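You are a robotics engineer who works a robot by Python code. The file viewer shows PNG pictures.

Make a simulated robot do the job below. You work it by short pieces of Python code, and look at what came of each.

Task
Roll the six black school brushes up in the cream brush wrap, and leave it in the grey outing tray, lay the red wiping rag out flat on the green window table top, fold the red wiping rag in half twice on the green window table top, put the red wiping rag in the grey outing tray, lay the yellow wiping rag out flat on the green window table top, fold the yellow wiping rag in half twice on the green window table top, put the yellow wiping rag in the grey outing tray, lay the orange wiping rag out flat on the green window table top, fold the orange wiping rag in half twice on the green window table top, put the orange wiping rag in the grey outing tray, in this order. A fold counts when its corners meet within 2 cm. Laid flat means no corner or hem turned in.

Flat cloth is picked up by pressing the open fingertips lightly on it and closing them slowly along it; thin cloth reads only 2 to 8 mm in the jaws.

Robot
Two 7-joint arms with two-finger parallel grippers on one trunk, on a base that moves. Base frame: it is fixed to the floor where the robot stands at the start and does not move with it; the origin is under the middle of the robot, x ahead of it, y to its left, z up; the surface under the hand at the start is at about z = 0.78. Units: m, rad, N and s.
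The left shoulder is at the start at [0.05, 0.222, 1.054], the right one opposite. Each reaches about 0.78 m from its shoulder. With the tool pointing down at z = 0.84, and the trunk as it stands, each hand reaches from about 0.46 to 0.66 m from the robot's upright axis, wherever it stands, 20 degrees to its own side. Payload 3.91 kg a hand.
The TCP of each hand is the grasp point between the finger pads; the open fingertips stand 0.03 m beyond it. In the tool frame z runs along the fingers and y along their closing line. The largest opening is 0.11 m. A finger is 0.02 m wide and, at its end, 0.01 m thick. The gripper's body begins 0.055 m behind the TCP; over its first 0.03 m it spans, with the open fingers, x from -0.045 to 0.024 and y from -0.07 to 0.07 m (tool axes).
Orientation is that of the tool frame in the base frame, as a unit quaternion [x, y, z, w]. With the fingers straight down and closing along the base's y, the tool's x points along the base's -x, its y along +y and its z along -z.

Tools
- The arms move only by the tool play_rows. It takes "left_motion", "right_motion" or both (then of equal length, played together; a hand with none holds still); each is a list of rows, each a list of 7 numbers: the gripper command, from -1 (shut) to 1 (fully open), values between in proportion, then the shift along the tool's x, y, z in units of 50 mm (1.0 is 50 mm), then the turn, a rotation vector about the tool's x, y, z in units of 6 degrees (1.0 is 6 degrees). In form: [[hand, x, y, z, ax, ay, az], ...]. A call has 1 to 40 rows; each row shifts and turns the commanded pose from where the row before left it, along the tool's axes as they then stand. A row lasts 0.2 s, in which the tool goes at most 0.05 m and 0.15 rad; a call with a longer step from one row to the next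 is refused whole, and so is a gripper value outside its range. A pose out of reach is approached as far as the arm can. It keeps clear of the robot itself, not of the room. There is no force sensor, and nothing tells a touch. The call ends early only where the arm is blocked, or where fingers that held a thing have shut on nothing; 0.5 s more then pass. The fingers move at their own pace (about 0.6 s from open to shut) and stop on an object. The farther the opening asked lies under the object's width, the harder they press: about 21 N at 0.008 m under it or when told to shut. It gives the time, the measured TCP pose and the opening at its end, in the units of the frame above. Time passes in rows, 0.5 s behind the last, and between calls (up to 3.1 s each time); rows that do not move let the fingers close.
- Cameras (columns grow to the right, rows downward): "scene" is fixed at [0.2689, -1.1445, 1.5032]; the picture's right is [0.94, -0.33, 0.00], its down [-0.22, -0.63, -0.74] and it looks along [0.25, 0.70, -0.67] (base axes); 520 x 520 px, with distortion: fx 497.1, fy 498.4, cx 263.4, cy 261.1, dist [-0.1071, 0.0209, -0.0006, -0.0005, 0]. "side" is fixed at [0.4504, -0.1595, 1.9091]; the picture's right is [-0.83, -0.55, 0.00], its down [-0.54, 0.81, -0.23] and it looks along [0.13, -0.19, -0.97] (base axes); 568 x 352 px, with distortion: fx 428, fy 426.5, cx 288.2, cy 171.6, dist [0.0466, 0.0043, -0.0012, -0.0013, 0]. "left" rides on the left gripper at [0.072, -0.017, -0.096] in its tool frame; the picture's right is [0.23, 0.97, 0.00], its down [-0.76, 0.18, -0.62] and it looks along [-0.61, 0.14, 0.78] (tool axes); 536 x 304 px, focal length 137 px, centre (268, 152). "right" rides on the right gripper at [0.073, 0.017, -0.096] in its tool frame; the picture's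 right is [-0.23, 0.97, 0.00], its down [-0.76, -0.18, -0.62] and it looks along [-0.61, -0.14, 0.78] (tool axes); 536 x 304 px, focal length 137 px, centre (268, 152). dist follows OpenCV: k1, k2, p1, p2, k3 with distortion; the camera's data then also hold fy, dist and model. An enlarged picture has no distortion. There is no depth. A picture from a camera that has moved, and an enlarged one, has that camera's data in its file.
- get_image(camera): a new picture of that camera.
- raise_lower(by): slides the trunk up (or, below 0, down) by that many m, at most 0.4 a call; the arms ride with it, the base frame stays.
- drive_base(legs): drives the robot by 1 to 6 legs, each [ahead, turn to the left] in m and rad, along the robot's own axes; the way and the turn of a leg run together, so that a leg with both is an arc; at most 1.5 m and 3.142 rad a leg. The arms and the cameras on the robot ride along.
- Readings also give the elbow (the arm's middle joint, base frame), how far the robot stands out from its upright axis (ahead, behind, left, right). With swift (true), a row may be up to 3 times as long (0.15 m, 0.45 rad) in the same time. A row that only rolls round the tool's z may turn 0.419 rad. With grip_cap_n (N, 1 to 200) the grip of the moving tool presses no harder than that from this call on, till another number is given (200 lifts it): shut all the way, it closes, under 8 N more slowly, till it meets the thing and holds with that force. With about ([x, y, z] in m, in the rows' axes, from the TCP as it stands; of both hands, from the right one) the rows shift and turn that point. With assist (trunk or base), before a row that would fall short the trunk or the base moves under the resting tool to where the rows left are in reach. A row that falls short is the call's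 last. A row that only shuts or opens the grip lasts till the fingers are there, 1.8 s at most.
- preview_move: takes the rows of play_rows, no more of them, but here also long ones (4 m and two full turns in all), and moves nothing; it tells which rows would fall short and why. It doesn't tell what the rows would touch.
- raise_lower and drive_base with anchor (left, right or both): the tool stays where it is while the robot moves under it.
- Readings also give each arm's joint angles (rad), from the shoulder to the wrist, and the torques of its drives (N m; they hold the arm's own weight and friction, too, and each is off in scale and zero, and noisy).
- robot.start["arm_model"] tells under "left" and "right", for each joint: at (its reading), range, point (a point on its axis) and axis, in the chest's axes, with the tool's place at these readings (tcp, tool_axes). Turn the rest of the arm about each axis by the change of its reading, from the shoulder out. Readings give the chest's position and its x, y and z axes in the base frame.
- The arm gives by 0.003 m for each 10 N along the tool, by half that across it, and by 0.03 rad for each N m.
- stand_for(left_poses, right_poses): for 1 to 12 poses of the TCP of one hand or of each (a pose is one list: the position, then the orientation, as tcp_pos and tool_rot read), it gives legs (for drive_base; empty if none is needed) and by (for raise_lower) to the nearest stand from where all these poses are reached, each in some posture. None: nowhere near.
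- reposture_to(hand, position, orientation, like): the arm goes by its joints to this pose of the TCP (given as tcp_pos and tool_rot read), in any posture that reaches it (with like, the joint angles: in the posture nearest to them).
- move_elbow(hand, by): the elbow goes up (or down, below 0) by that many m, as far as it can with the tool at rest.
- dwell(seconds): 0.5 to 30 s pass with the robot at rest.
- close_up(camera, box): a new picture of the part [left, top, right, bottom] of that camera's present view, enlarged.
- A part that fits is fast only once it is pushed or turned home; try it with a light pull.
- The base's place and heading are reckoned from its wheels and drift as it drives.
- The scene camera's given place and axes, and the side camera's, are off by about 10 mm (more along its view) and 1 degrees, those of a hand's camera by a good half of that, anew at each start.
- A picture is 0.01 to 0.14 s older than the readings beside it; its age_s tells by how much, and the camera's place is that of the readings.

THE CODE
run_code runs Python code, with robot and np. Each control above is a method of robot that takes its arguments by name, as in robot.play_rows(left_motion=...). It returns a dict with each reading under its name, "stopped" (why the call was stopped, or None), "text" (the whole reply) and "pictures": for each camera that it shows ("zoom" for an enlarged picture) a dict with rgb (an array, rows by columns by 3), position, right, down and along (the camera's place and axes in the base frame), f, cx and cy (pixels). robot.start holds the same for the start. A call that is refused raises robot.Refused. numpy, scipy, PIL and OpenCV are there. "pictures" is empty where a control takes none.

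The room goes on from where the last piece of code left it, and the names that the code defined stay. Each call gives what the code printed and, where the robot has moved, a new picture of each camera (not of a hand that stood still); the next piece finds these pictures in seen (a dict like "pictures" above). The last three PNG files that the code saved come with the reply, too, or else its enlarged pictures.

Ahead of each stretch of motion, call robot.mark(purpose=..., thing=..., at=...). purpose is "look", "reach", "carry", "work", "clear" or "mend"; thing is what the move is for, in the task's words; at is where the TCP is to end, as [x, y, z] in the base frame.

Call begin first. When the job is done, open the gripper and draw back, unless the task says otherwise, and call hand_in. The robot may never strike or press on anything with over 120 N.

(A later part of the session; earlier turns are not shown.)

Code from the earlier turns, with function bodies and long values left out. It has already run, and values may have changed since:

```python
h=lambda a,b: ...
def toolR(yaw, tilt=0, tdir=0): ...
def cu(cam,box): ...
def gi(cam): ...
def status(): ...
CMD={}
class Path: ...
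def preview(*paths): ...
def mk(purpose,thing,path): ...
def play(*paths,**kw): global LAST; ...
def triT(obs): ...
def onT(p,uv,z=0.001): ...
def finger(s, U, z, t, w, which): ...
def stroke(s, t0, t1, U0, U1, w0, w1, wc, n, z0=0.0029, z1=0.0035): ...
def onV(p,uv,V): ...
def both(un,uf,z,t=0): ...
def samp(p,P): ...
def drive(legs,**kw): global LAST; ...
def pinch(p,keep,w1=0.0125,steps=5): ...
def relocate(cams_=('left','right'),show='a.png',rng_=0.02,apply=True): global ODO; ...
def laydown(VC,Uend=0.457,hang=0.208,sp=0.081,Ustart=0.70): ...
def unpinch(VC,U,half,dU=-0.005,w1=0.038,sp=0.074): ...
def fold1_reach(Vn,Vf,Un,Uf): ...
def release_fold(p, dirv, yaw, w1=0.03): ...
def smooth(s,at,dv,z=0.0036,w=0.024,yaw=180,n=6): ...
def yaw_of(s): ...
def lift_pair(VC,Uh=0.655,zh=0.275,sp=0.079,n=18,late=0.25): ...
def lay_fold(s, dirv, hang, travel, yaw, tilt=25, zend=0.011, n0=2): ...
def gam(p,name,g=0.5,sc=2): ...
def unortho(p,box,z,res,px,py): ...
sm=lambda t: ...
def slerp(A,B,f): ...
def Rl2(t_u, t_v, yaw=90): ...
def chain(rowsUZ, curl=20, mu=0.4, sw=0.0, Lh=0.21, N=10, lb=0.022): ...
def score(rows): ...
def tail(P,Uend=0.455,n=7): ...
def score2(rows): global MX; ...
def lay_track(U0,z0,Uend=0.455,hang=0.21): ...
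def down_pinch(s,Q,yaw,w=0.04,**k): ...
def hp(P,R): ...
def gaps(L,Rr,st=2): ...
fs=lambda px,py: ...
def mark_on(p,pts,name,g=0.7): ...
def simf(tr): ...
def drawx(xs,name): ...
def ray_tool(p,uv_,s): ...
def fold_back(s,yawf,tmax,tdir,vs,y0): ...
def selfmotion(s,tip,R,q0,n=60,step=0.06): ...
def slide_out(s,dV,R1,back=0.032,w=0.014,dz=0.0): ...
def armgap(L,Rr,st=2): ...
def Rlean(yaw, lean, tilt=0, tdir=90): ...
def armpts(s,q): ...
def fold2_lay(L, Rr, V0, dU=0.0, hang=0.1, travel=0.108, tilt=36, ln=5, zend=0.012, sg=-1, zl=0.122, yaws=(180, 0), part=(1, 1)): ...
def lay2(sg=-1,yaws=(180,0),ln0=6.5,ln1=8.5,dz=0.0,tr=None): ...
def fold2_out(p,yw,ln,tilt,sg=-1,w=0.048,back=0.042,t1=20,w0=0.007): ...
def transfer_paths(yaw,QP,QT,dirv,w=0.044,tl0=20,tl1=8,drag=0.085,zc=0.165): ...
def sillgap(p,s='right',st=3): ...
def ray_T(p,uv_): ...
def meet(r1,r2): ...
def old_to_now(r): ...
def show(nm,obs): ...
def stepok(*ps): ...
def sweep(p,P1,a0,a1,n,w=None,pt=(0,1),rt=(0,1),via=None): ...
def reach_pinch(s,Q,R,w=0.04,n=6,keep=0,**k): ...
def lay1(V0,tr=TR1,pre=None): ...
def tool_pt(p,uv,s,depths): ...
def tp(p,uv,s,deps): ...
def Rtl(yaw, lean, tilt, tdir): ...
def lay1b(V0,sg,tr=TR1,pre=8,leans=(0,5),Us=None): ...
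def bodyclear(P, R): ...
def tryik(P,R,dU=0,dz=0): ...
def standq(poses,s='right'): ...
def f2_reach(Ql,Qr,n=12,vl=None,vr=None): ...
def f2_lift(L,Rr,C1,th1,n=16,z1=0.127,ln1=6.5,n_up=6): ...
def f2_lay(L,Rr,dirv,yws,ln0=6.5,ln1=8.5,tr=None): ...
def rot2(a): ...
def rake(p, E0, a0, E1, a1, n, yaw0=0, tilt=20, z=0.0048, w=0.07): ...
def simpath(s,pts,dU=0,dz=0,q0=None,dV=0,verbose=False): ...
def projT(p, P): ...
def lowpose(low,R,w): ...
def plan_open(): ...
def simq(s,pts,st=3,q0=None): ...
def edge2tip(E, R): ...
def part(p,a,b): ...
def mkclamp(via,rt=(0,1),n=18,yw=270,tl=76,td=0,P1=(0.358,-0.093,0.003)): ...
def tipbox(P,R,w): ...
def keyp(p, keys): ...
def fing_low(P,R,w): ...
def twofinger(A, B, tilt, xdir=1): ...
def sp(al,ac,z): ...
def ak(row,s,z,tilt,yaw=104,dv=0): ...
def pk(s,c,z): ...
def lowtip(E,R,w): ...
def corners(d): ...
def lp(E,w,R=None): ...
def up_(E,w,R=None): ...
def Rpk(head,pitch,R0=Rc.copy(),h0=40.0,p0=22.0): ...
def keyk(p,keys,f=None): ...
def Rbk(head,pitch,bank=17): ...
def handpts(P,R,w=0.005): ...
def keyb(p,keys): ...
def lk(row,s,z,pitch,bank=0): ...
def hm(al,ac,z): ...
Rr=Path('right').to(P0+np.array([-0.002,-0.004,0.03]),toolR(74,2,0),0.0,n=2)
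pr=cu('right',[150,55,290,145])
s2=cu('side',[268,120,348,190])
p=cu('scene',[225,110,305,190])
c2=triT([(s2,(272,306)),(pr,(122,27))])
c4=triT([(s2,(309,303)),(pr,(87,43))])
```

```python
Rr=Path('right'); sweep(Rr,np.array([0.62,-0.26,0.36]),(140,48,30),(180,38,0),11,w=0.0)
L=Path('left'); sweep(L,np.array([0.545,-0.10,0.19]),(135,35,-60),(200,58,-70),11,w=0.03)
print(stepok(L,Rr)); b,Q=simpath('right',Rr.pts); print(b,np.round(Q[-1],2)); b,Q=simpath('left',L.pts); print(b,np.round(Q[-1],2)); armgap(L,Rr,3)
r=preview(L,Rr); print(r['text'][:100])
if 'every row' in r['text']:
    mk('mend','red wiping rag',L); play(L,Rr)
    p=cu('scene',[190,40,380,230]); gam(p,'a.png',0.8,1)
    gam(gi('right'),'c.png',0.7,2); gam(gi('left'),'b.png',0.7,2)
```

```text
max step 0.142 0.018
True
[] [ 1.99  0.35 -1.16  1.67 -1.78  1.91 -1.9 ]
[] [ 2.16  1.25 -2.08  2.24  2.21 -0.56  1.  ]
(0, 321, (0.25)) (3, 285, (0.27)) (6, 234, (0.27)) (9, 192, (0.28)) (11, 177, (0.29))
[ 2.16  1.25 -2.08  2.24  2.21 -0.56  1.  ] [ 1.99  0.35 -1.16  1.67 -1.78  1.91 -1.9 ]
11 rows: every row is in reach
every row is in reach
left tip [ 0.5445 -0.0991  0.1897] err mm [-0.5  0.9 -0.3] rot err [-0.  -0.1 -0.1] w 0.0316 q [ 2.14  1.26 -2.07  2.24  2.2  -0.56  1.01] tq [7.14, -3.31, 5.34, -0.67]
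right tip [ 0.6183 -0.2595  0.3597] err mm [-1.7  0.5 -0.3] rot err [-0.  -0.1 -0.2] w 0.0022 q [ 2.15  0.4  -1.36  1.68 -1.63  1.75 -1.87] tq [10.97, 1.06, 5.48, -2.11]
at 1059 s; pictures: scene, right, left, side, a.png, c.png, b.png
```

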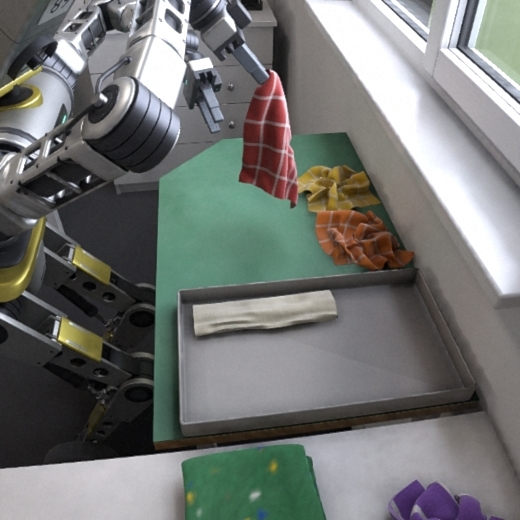

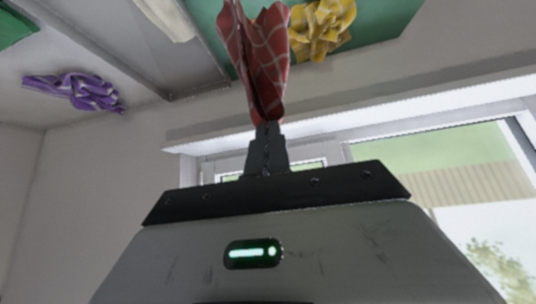

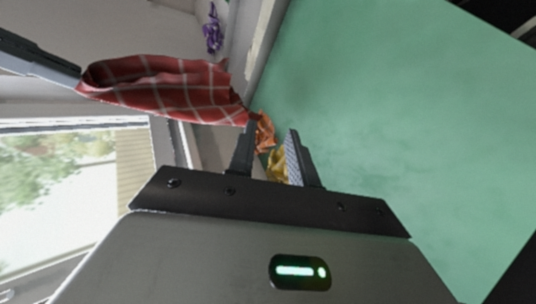

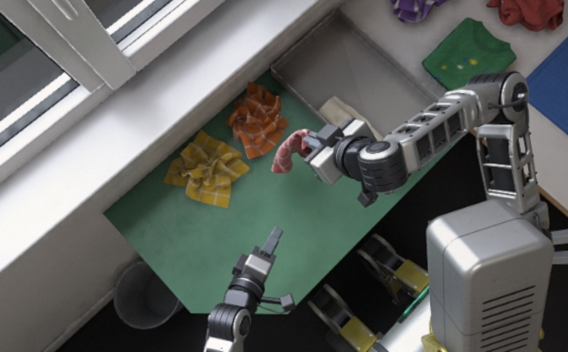

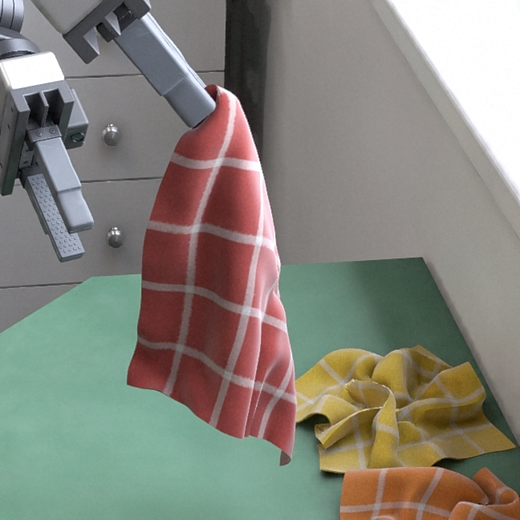

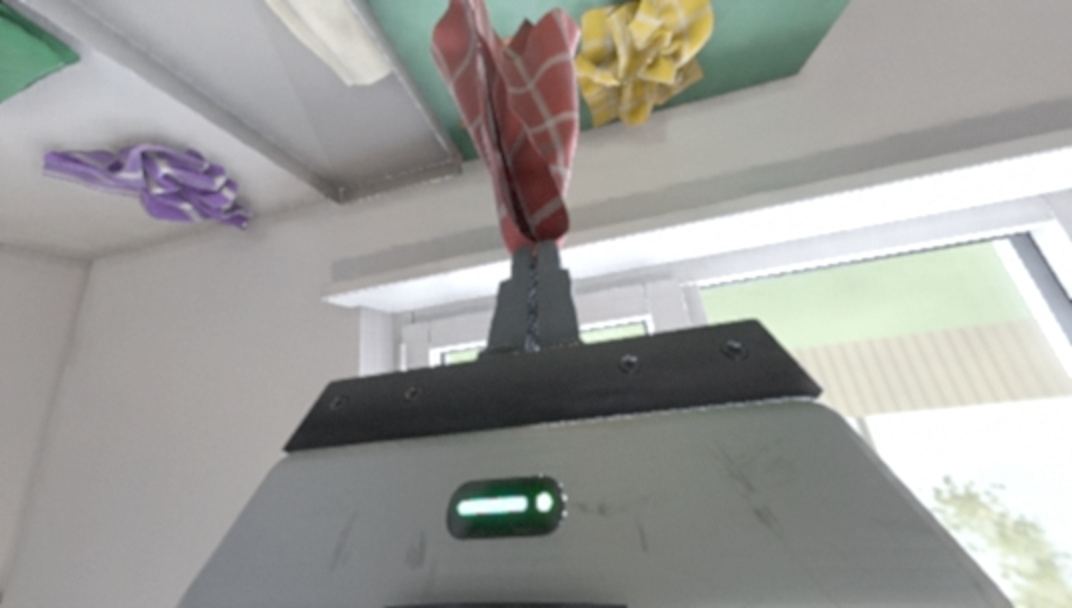

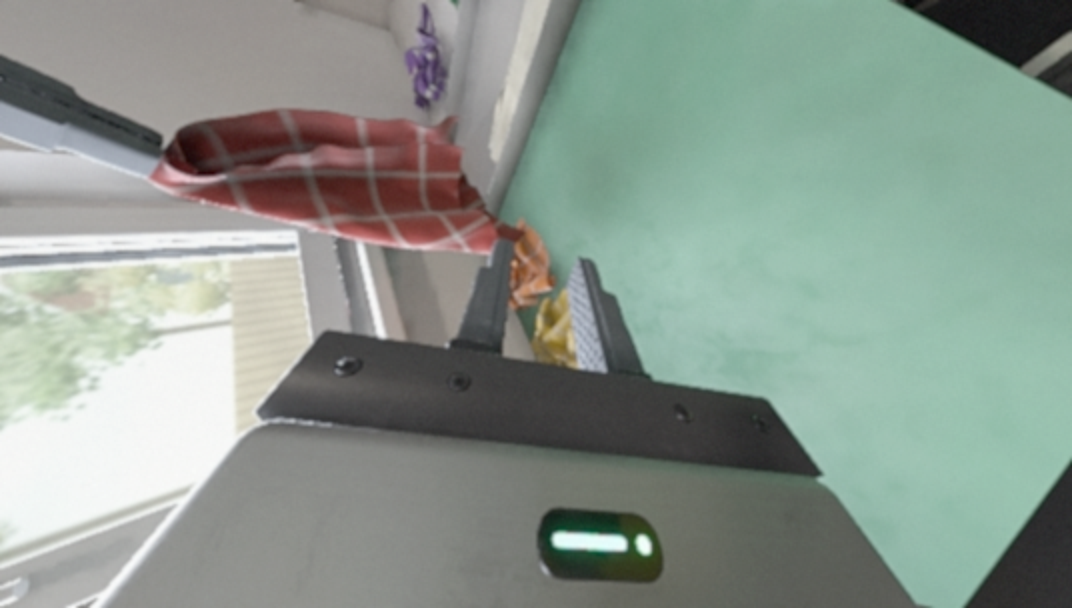

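```python
pl=cu('left',[170,40,270,130]); gam(pl,'b.png',0.55,1)
pr=cu('right',[200,0,300,70]); gam(pr,'c.png',0.55,1)
p=cu('scene',[230,150,290,210]); gam(p,'a.png',0.7,1)
```

```text
at 1059 s; pictures: b.png, c.png, a.png
```

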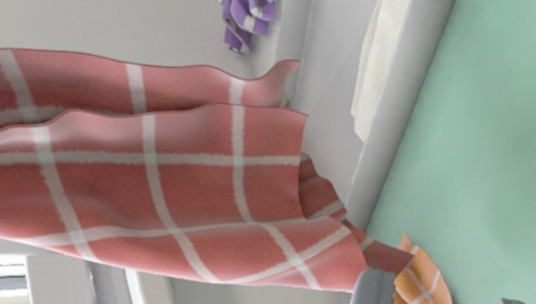

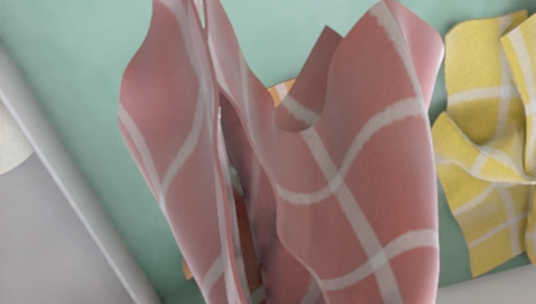

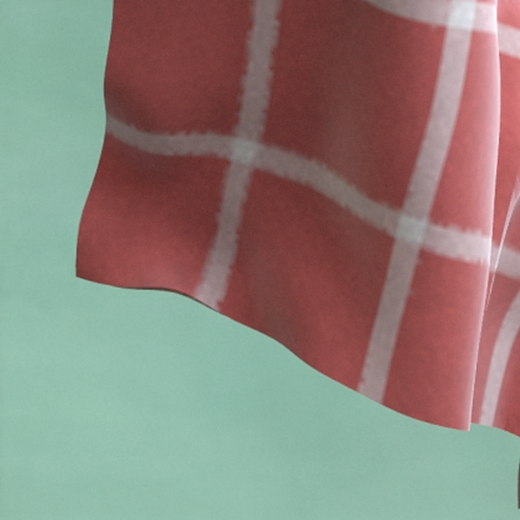

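```python
c4=triT([(pl,(299,61)),(p,(77,275))]); print(c4)
print('c4 stripe',triT([(pl,(236,77)),(p,(107,122))]))
o,d=ray_T(pl,(308,114))
for t in np.arange(0.24,0.33,0.01): X=o+t*d; print(np.round(X,3),round(np.linalg.norm(X-CMD['right'][0]),3))
print('c2 stripe',triT([(pl,(237,104)),(pr,(215,75))]))
```

```text
(array([ 0.572 , -0.28  ,  0.1732]), array([0.0004, 0.0004]))
c4 stripe (array([ 0.5803, -0.2717,  0.2057]), array([0., 0.]))
[ 0.562 -0.22   0.19 ] 0.184
[ 0.567 -0.228  0.186] 0.185
[ 0.572 -0.236  0.183] 0.185
[ 0.577 -0.244  0.179] 0.187
[ 0.582 -0.252  0.175] 0.189
[ 0.587 -0.26   0.172] 0.191
[ 0.592 -0.268  0.168] 0.194
[ 0.596 -0.276  0.165] 0.197
[ 0.601 -0.284  0.161] 0.201
[ 0.606 -0.291  0.157] 0.205
c2 stripe (array([ 0.6024, -0.2794,  0.203 ]), array([0.0035, 0.0035]))
at 1059 s; pictures: none, as the robot has not moved
```

```python
RA=toolR(172,78,-8)
L=Path('left'); sweep(L,np.array([0.54,-0.258,0.178]),(200,58,-70),(172,78,-8),13,w=0.034,via=np.array([0.52,-0.19,0.18]))
b,Q=simpath('left',L.pts); print(b,np.round(Q[-1],2),stepok(L)); Rr=Path('right').wait(len(L.pts)-1); armgap(L,Rr,3); print(np.round(RA,2))
r=preview(L); print(r['text'][:100])
if 'every row' in r['text'] and not b:
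    mk('mend','red wiping rag',L); play(L)
    pl=cu('left',[190,60,350,180]); gam(pl,'b.png',0.55,1)
    p=cu('scene',[205,140,285,220]); gam(p,'a.png',0.7,1)
```

```text
max step 0.157 0.021
[4, 5, 6, 7, 8, 9] [ 1.88 -0.07 -1.91  2.28  0.49 -1.97  2.21] False
(0, 177, (0.29)) (3, 167, (0.29)) (6, 131, (0.29), 'X') (9, 136, (0.27), 'X') (12, 129, (0.3)) (13, 122, (0.31))
[ 1.88 -0.07 -1.91  2.28  0.49 -1.97  2.21] [ 2.15  0.4  -1.36  1.68 -1.63  1.75 -1.88]
[[-0.21  0.14  0.97]
 [ 0.03  0.99 -0.14]
 [-0.98 -0.   -0.21]]
13 rows: left hand would fall short: row 5, 6, 7, 8, 9, 10, 11, 12, 13 (row 5: joint 4 at its end (1 is at the shoulder); short by 0.018 m and 0.14 rad; another posture of the arm reaches the last pose; with assist the robot looks for a place from which the rows are in reach)
left hand would fall short: row 5, 6, 7, 8, 9, 10, 11, 12, 13 (row 5: joint 4 at its end (1 is at th
at 1059 s; pictures: scene, side
```

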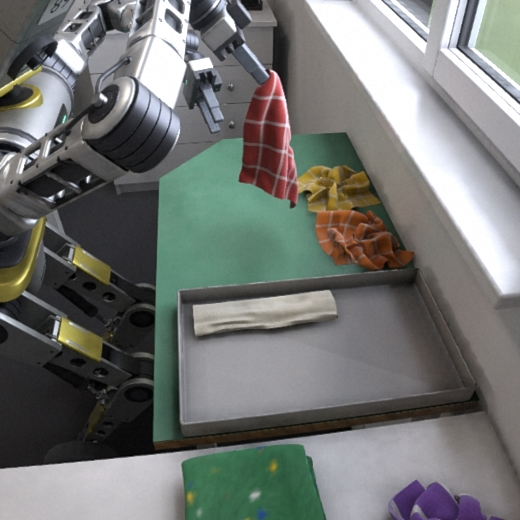

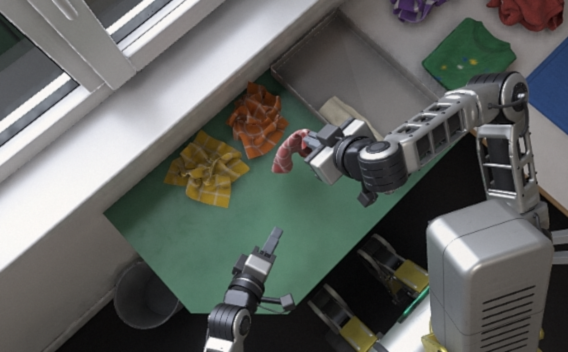

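```python
import time
print(status() if callable(status) else status)
for s in ('left','right'):
    print(s, CMD[s][0], CMD[s][2])
import inspect
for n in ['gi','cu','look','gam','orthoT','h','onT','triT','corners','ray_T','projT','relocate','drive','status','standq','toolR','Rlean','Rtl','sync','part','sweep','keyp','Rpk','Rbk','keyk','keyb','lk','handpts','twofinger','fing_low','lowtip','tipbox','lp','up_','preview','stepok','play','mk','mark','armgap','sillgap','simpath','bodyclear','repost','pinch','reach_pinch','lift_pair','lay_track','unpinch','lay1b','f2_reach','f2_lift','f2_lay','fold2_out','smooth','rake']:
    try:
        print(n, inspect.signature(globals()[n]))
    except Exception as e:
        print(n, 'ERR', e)
```

```text
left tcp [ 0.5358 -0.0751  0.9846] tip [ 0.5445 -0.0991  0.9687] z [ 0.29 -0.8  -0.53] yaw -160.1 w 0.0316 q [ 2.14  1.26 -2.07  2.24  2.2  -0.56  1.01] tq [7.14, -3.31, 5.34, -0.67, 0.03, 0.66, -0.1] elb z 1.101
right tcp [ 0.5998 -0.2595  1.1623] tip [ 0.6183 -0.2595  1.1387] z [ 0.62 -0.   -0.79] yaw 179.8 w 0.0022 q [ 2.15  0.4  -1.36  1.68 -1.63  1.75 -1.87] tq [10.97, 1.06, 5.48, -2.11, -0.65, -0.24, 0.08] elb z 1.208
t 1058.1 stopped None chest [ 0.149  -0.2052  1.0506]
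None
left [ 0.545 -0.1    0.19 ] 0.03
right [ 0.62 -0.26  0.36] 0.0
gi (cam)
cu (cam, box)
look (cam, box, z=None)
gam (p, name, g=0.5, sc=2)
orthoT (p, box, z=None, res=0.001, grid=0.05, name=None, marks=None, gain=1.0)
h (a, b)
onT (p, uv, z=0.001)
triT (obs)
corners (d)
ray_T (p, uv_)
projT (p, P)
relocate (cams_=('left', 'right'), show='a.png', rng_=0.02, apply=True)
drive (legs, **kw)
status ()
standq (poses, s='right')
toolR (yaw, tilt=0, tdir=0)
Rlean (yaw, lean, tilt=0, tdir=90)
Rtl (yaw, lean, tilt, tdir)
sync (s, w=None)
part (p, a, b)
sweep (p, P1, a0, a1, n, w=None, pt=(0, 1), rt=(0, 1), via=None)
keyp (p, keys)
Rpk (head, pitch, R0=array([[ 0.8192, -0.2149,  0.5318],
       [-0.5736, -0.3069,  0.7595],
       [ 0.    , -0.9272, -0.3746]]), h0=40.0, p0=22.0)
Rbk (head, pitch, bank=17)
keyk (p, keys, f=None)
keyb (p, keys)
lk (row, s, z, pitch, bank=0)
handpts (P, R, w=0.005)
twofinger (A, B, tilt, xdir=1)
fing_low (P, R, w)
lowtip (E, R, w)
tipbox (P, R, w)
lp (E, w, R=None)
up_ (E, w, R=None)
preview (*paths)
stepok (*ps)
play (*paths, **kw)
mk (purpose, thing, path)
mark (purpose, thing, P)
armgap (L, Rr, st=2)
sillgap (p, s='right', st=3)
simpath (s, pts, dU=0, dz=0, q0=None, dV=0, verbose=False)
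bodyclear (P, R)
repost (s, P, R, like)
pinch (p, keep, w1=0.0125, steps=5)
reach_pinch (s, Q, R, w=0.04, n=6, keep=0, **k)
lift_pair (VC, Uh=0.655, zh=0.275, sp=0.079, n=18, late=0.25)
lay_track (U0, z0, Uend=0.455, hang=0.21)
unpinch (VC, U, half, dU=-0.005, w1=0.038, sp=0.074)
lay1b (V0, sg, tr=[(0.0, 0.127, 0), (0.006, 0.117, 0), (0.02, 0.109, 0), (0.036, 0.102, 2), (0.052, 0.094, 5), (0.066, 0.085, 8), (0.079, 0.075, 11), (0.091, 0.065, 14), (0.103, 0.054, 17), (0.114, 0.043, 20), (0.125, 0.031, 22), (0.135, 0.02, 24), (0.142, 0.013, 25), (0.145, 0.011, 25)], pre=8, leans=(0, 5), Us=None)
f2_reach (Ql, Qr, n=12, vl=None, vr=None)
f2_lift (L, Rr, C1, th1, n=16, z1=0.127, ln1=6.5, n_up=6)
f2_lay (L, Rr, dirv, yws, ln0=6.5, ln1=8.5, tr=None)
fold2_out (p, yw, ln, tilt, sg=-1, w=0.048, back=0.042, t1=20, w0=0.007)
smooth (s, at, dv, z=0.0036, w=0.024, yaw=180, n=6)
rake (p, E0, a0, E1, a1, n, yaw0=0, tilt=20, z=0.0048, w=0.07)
at 1059 s; pictures: none, as the robot has not moved
```

```python
ps=gi('scene'); pd_=gi('side'); pl=gi('left'); pr=gi('right')
from PIL import Image
Image.fromarray(ps['rgb']).resize((1040,1040),Image.LANCZOS).save('a.png')
Image.fromarray(pd_['rgb']).resize((1136,704),Image.LANCZOS).save('b.png')
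Image.fromarray(pl['rgb']).resize((1072,608),Image.LANCZOS).save('c.png')
```

```text
at 1059 s; pictures: a.png, b.png, c.png
```

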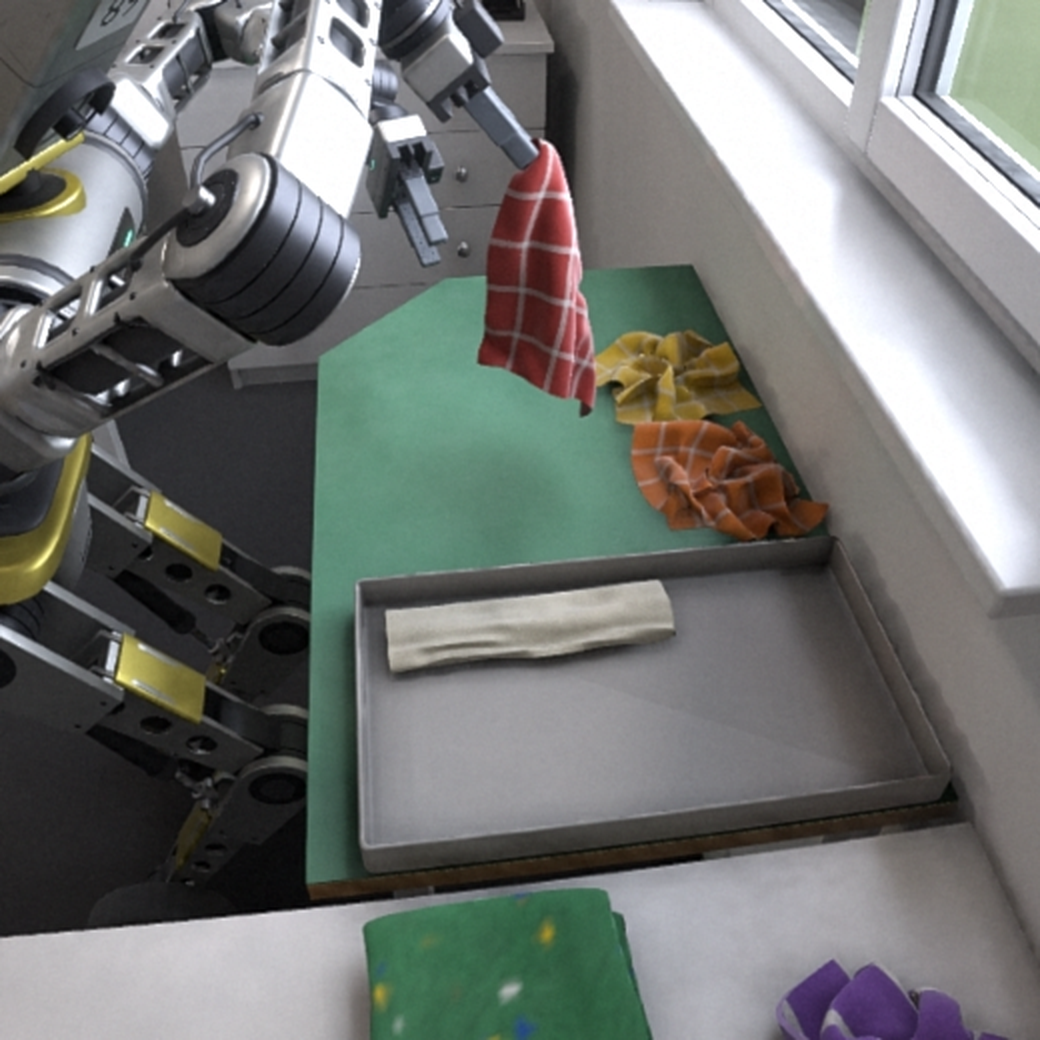

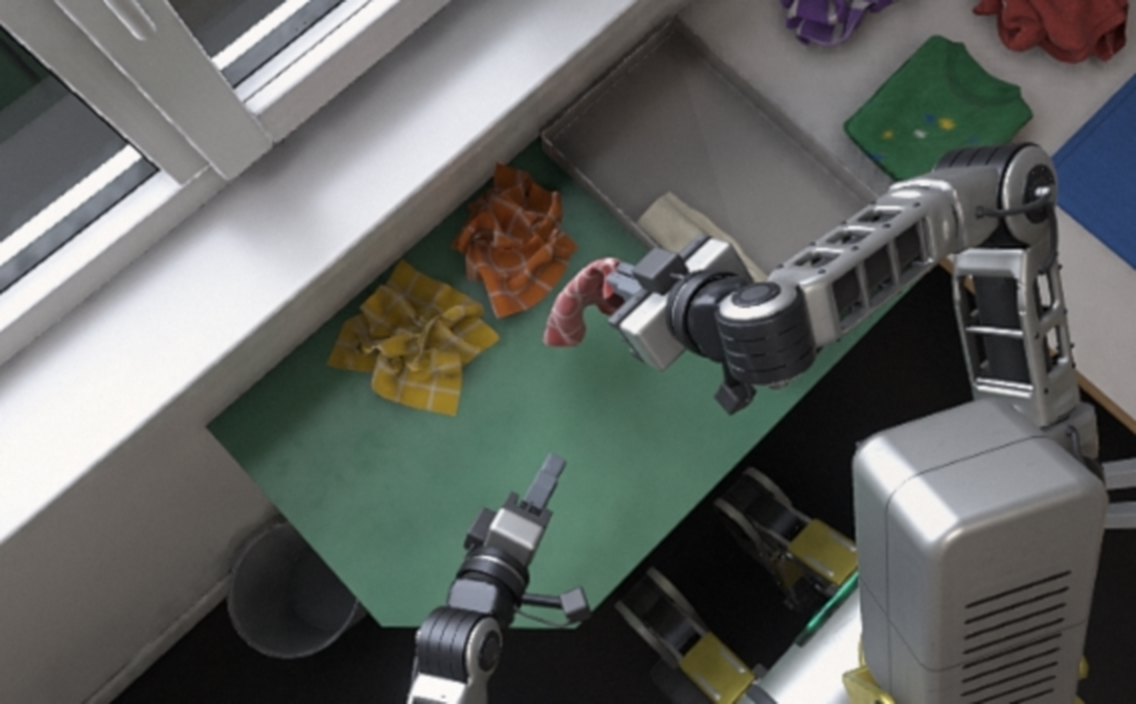

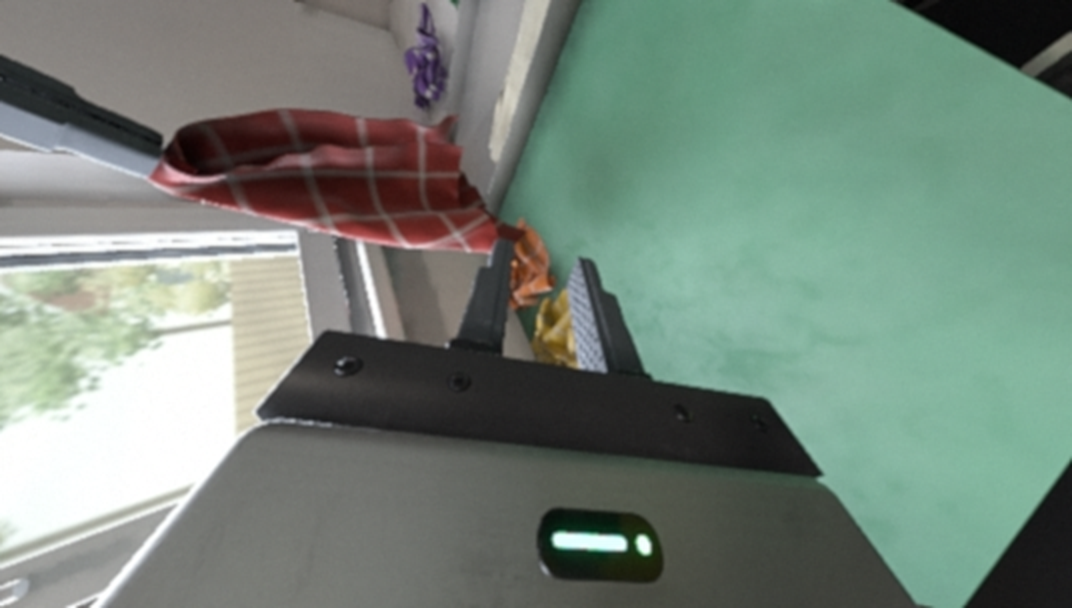

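```python
z1=cu('left',[60,30,280,150]); gam(z1,'a.png',0.7,1)
Image.fromarray(pr['rgb']).resize((1072,608),Image.LANCZOS).save('b.png')
z3=cu('scene',[215,55,320,220]); gam(z3,'c.png',0.7,1)
print(z1['rgb'].shape,z3['rgb'].shape)
```

```text
(304, 536, 3) (520, 520, 3)
at 1059 s; pictures: a.png, b.png, c.png
```

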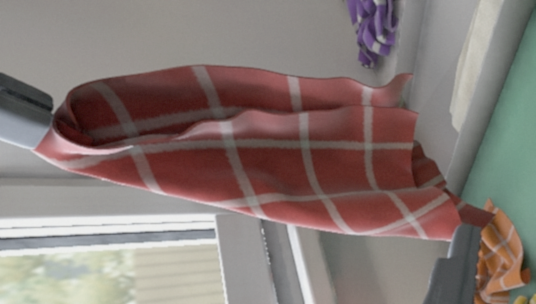

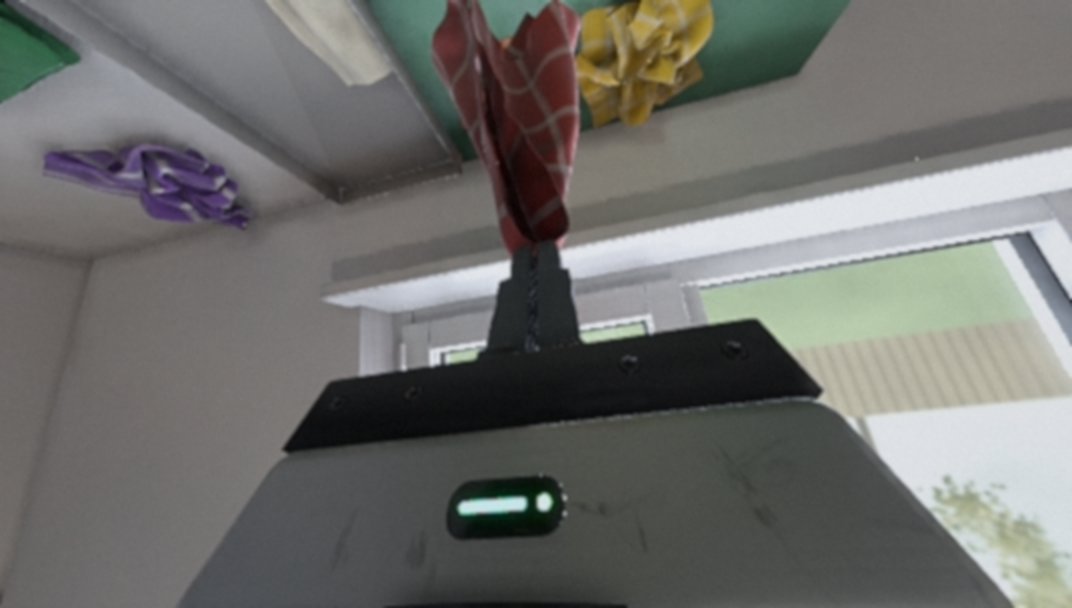

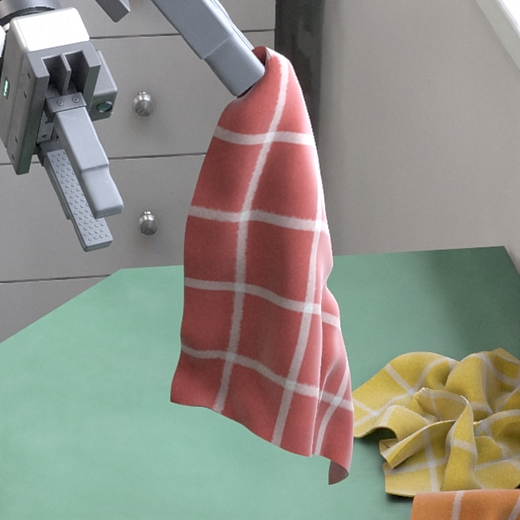

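```python
Rr=Path('right'); L=Path('left')
n=12
sweep(Rr,np.array([0.65,-0.25,0.365]),(180,38,0),(158,38,-22),8)
Rr.wait(n-8)
sweep(L,np.array([0.578,-0.212,0.185]),(200,58,-70),(155,72,-25),n,w=0.034)
print(stepok(L,Rr))
r=preview(L,Rr); print(r['text'][:900])
print(armgap(L,Rr))
print(simpath('left',L.pts)[0], np.round(simpath('left',L.pts)[1][-1],2))
print(simpath('right',Rr.pts)[0], np.round(simpath('right',Rr.pts)[1][-1],2))
```

```text
max step 0.153 0.015
False
12 rows: every row is in reach
every row is in reach
(0, 177, (0.29)) (2, 170, (0.28)) (4, 146, (0.29)) (6, 122, (0.29)) (8, 129, (0.28), 'X') (10, 134, (0.28)) (12, 136, (0.27))
[ 1.92  0.47 -1.96  2.45  0.3  -1.37  1.91] [ 2.19  0.18 -1.47  1.37 -1.69  1.88 -1.65]
(array([ 1.9231,  0.4699, -1.9573,  2.4472,  0.2988, -1.3659,  1.9069]), array([ 2.1897,  0.1758, -1.4749,  1.3736, -1.6861,  1.8794, -1.6529]))
[7, 8, 9] [ 1.92  0.47 -1.96  2.45  0.3  -1.37  1.91]
[] [ 2.19  0.18 -1.47  1.37 -1.69  1.88 -1.65]
at 1059 s; pictures: scene, side
```

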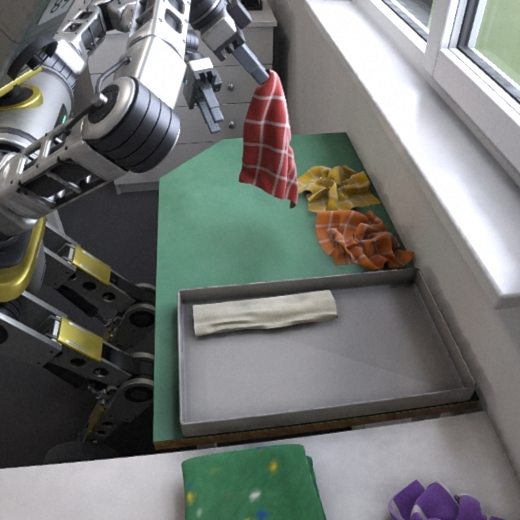

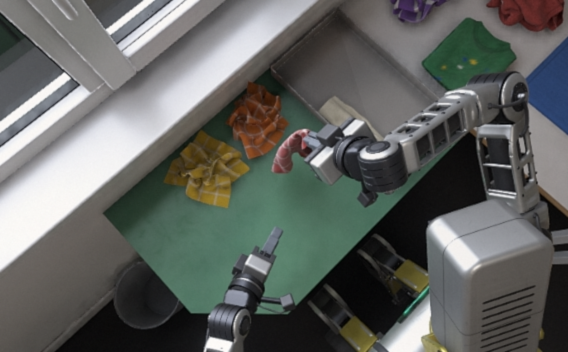

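```python
Rr=Path('right'); L=Path('left')
n=14
sweep(Rr,np.array([0.68,-0.26,0.375]),(180,38,0),(158,38,-22),8)
Rr.wait(n-8)
sweep(L,np.array([0.604,-0.222,0.195]),(200,58,-70),(155,70,-25),n,w=0.034,via=np.array([0.60,-0.15,0.19]))
print(stepok(L,Rr))
r=preview(L,Rr); print(r['text'][:300])
armgap(L,Rr)
b,Q=simpath('left',L.pts); print(b); print(np.round(Q,2))
b,Q=simpath('right',Rr.pts); print(b, np.round(Q[-1],2))
print(np.round([p[0] for p in L.pts],3))
```

```text
max step 0.129 0.015
True
14 rows: every row is in reach
every row is in reach
(0, 177, (0.29)) (2, 174, (0.29)) (4, 159, (0.28)) (6, 134, (0.29)) (8, 129, (0.29)) (10, 130, (0.29)) (12, 132, (0.29)) (14, 132, (0.29))
[ 2.03  0.44 -1.99  2.34  0.41 -1.22  1.92] [ 2.18  0.16 -1.49  1.24 -1.72  1.84 -1.77]
[]
[[ 2.14  1.26 -2.07  2.24  2.2  -0.56  1.01]
 [ 2.14  1.25 -2.07  2.25  2.18 -0.55  1.01]
 [ 2.15  1.24 -2.09  2.26  2.1  -0.49  1.03]
 [ 2.18  1.21 -2.14  2.29  1.94 -0.41  1.1 ]
 [ 2.24  1.15 -2.21  2.32  1.67 -0.33  1.28]
 [ 2.25  1.09 -2.23  2.34  1.26 -0.3   1.62]
 [ 2.14  1.05 -2.12  2.36  0.92 -0.39  1.84]
 [ 2.05  0.99 -2.02  2.37  0.72 -0.51  1.95]
 [ 2.    0.92 -1.97  2.38  0.57 -0.63  1.99]
 [ 1.98  0.82 -1.95  2.38  0.48 -0.76  2.01]
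 [ 1.98  0.73 -1.95  2.38  0.42 -0.9   2.  ]
 [ 1.99  0.62 -1.96  2.37  0.4  -1.02  1.98]
 [ 2.01  0.52 -1.98  2.36  0.39 -1.13  1.95]
 [ 2.03  0.46 -1.99  2.34  0.4  -1.2   1.93]
 [ 2.03  0.44 -1.99  2.34  0.41 -1.22  1.92]]
[] [ 2.18  0.16 -1.49  1.24 -1.72  1.84 -1.77]
[[ 0.545 -0.1    0.19 ]
 [ 0.547 -0.101  0.19 ]
 [ 0.551 -0.106  0.19 ]
 [ 0.557 -0.112  0.19 ]
 [ 0.565 -0.121  0.19 ]
 [ 0.573 -0.131  0.19 ]
 [ 0.58  -0.143  0.191]
 [ 0.587 -0.156  0.191]
 [ 0.593 -0.169  0.192]
 [ 0.597 -0.182  0.193]
 [ 0.6   -0.194  0.193]
 [ 0.602 -0.205  0.194]
 [ 0.603 -0.214  0.194]
 [ 0.604 -0.22   0.195]
 [ 0.604 -0.222  0.195]]
at 1059 s; pictures: scene, side
```

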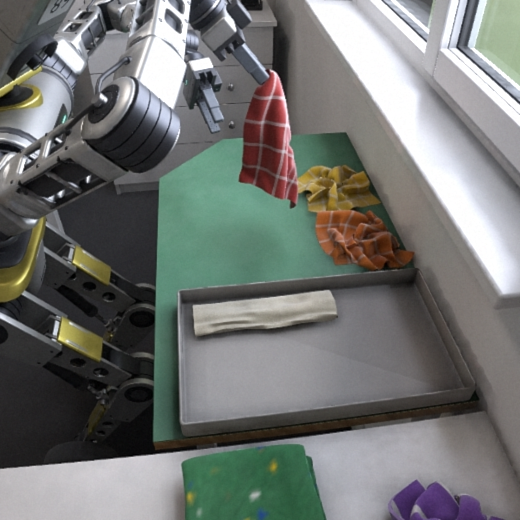

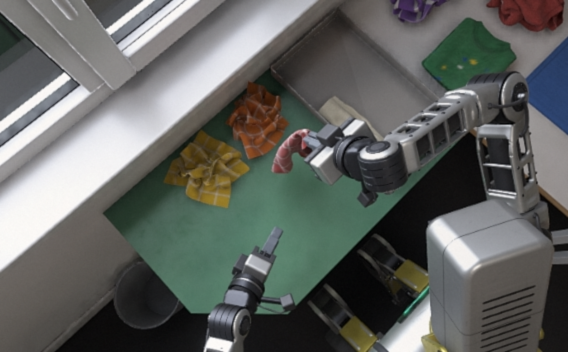

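```python
mk('mend','red wiping rag',L)
r=play(L,Rr)
pl=gi('left'); ps=gi('scene'); pd_=gi('side')
Image.fromarray(pl['rgb']).resize((1072,608),Image.LANCZOS).save('a.png')
z3=cu('scene',[215,55,340,220]); gam(z3,'b.png',0.7,1)
z1=cu('left',[160,60,380,200]); gam(z1,'c.png',0.7,2)
```

```text
left tip [ 0.603  -0.2212  0.1949] err mm [-1.   0.8 -0.1] rot err [-0.2  0.1  0. ] w 0.0344 q [ 1.97  0.46 -1.93  2.34  0.4  -1.25  1.86] tq [8.9, 0.43, 4.91, -1.12]
right tip [ 0.6787 -0.2595  0.3742] err mm [-1.3  0.5 -0.8] rot err [ 0.1 -0.1  0.1] w 0.0022 q [ 2.24  0.16 -1.59  1.25 -1.64  1.78 -1.76] tq [12.39, 2.56, 4.78, -2.26]
at 1062 s; pictures: scene, right, left, side, a.png, b.png, c.png
```

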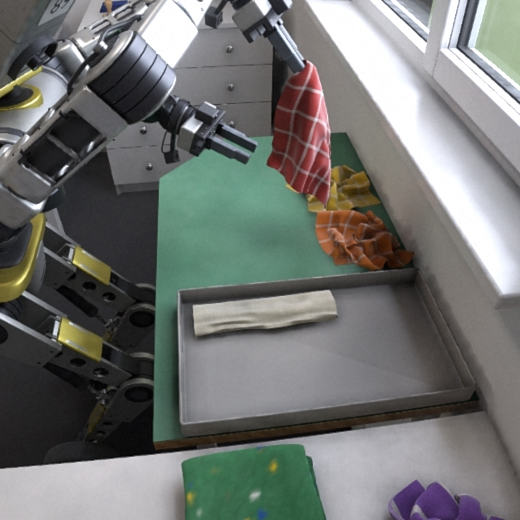

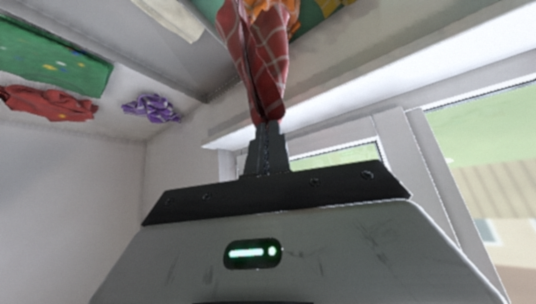

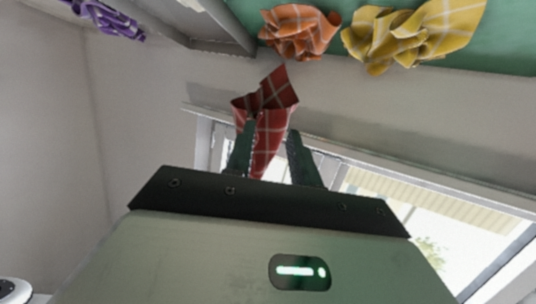

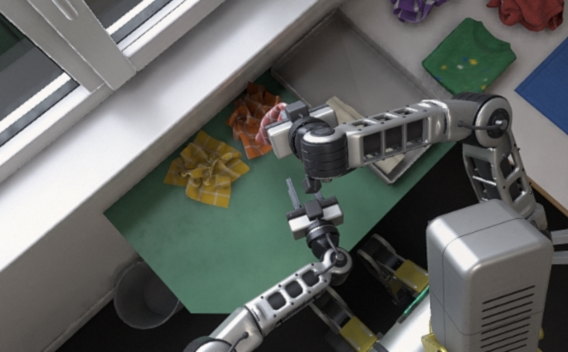

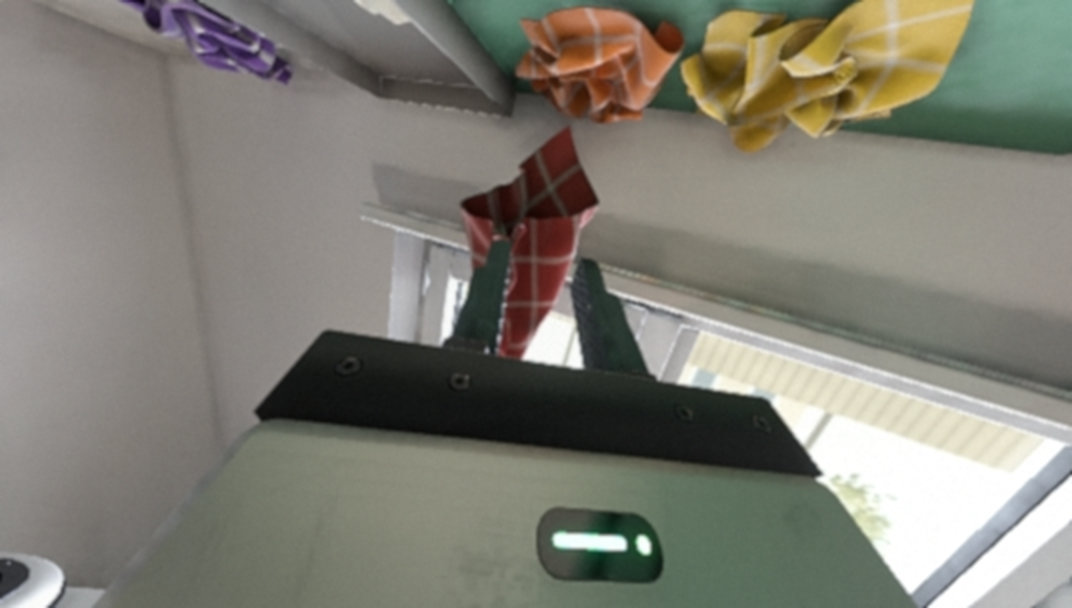

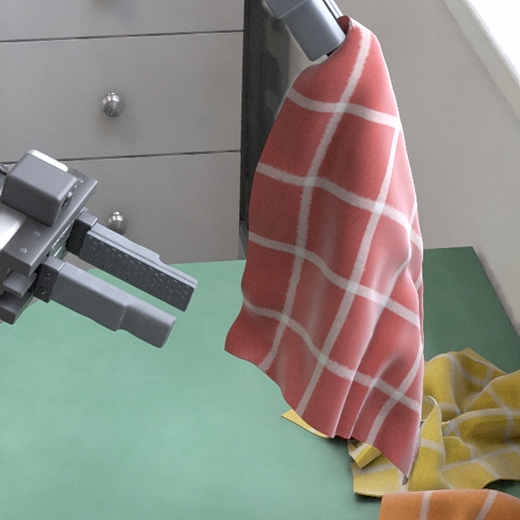

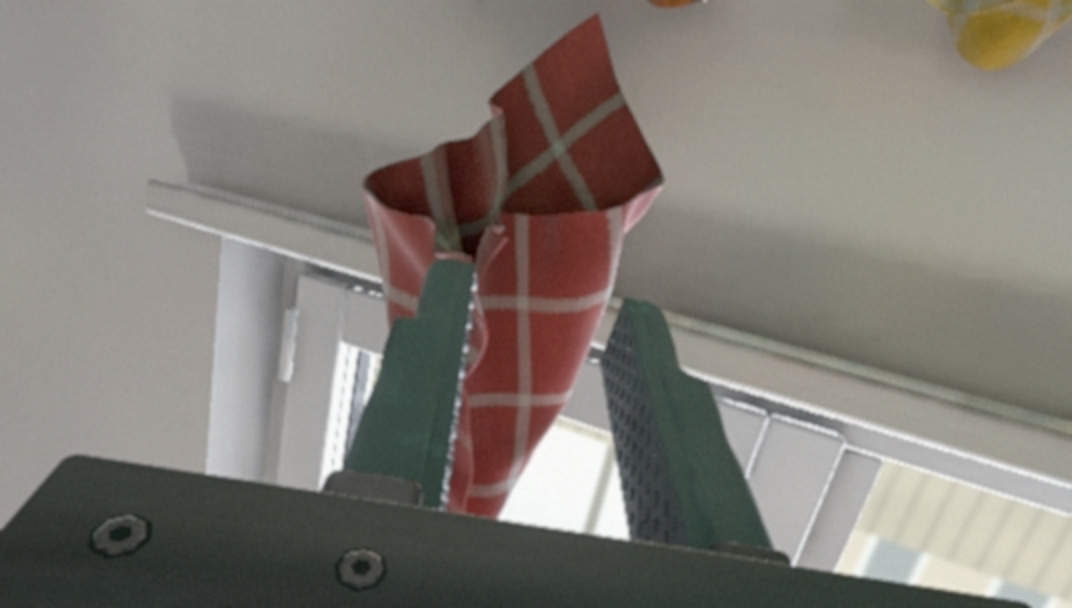

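```python
z2=cu('left',[225,85,305,140]); gam(z2,'a.png',0.6,2)
z4=cu('right',[195,0,315,70]); gam(z4,'b.png',0.6,2)
z5=cu('side',[245,95,325,175]); gam(z5,'c.png',0.6,2)
print(z2['rgb'].shape,z4['rgb'].shape,z5['rgb'].shape)
print('c4',triT([(z1,h(470,260)),(z3,(225,349))]))
print('c3',triT([(z1,h(598,15)),(z3,(407,484))]))
for nm,P in dict(c2=(0.652,-0.266,0.18),c4=(0.628,-0.26,0.188)).items():
    print(nm,np.round(np.array(projT(z1,P))*2),np.round(projT(z3,P)))
```

```text
(304, 536, 3) (304, 536, 3) (351, 568, 3)
c4 (array([ 0.6273, -0.2536,  0.189 ]), array([0., 0.]))
c3 (array([ 0.7459, -0.2697,  0.0867]), array([0.0008, 0.0008]))
c2 [ 99890. 324149.] [268. 370.]
c4 [153090. 302689.] [228. 356.]
at 1062 s; pictures: a.png, b.png, c.png
```

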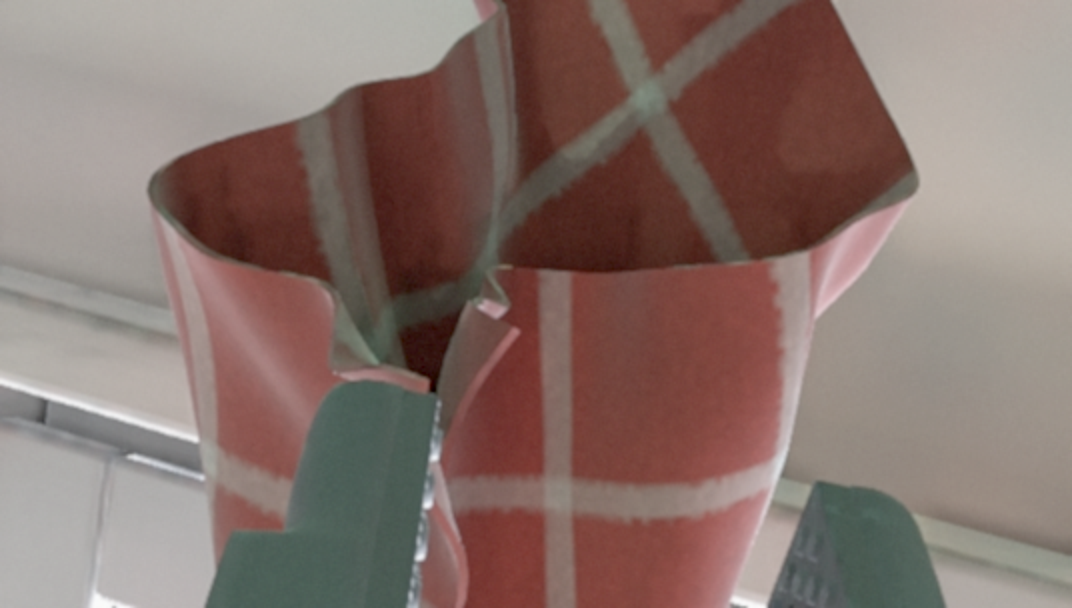

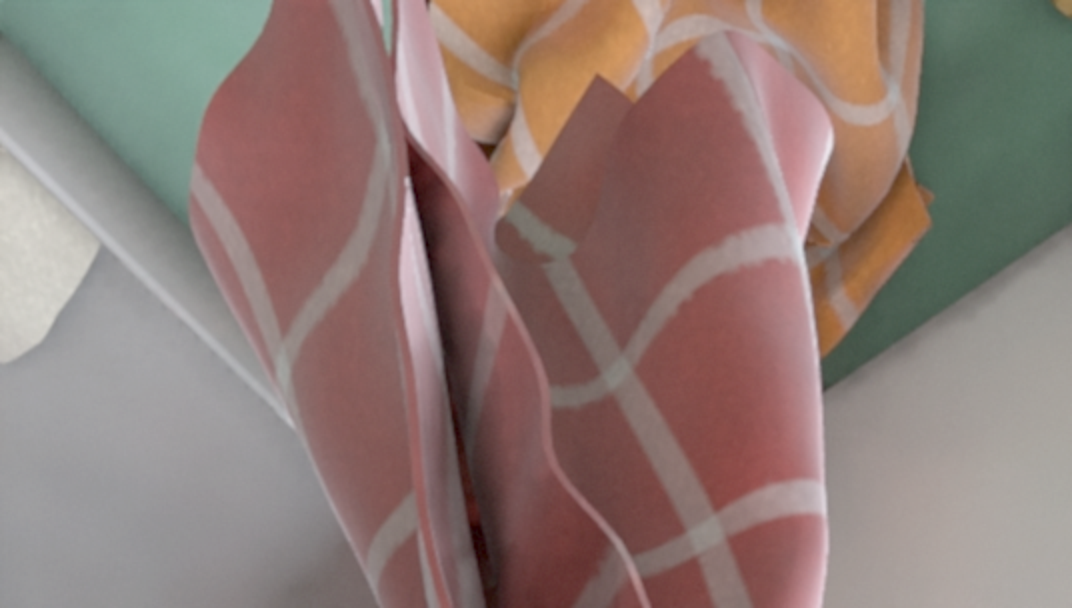

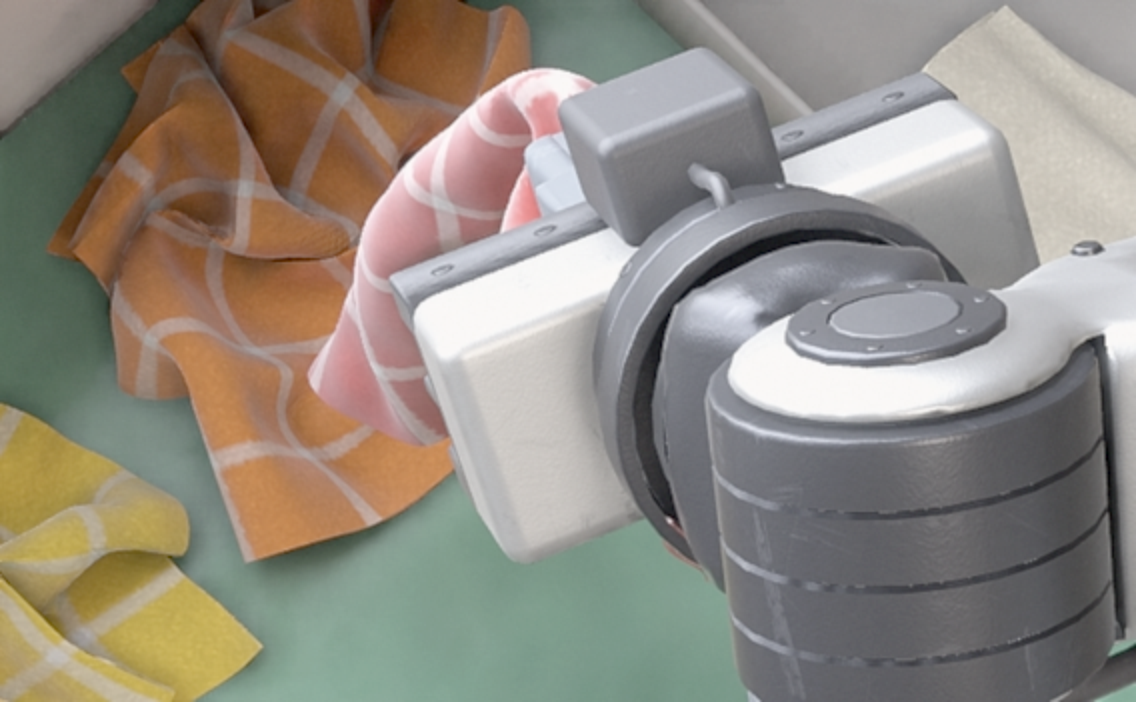

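```python
P0,R0,w0=CMD['left']
def inTool(P): return np.round((np.array(P)-P0)@R0,4)
for nm,uv in dict(c2=(520,332),c2b=(475,300),c2c=(505,305),c2d=(495,270),c4=(430,382),c4b=(333,373),c4c=(330,285),fingR=(437,395),fingL=(817,485),bul=(467,570),bul2=(437,450)).items():
    o,d=ray_T(z2,h(*uv))
    out=[]
    for zt in (0.0,0.03,0.045,0.06,0.075):
        t=(zt-(o-P0)@R0[:,2])/(d@R0[:,2]); X=o+t*d
        out.append(np.round(inTool(X)[:2]*1000,1).tolist())
    print(nm,out)
print('c4',inTool((0.6273,-0.2536,0.189)),'c2',inTool((0.651,-0.259,0.181)))
print(R0)
```

```text
c2 [[17.8, -11.7], [5.0, -9.6], [-1.5, -8.5], [-7.9, -7.5], [-14.3, -6.4]]
c2b [[19.8, -16.2], [7.4, -15.2], [1.2, -14.7], [-5.0, -14.1], [-11.2, -13.6]]
c2c [[20.0, -13.5], [7.6, -11.9], [1.4, -11.0], [-4.7, -10.2], [-10.9, -9.4]]
c2d [[22.9, -15.1], [11.2, -13.8], [5.4, -13.1], [-0.5, -12.4], [-6.3, -11.8]]
c4 [[11.1, -18.7], [-3.3, -18.2], [-10.5, -18.0], [-17.7, -17.7], [-24.9, -17.5]]
c4b [[9.9, -27.5], [-4.9, -29.1], [-12.2, -29.9], [-19.6, -30.7], [-26.9, -31.4]]
c4c [[18.1, -29.0], [5.3, -30.9], [-1.1, -31.8], [-7.5, -32.8], [-13.9, -33.7]]
fingR [[10.0, -17.8], [-4.7, -17.1], [-12.0, -16.8], [-19.4, -16.5], [-26.7, -16.1]]
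fingL [[9.5, 19.7], [-5.3, 29.0], [-12.7, 33.7], [-20.1, 38.3], [-27.5, 43.0]]
bul [[-8.1, -11.3], [-26.9, -9.2], [-36.4, -8.1], [-45.8, -7.0], [-55.2, -5.9]]
bul2 [[4.4, -16.8], [-11.6, -15.8], [-19.6, -15.4], [-27.5, -14.9], [-35.5, -14.5]]
c4 [-0.0062 -0.0188  0.0344] c2 [-0.0068 -0.0137  0.0595]
[[-0.31    0.4226  0.8517]
 [ 0.1445  0.9063 -0.3971]
 [-0.9397  0.     -0.342 ]]
at 1062 s; pictures: none, as the robot has not moved
```

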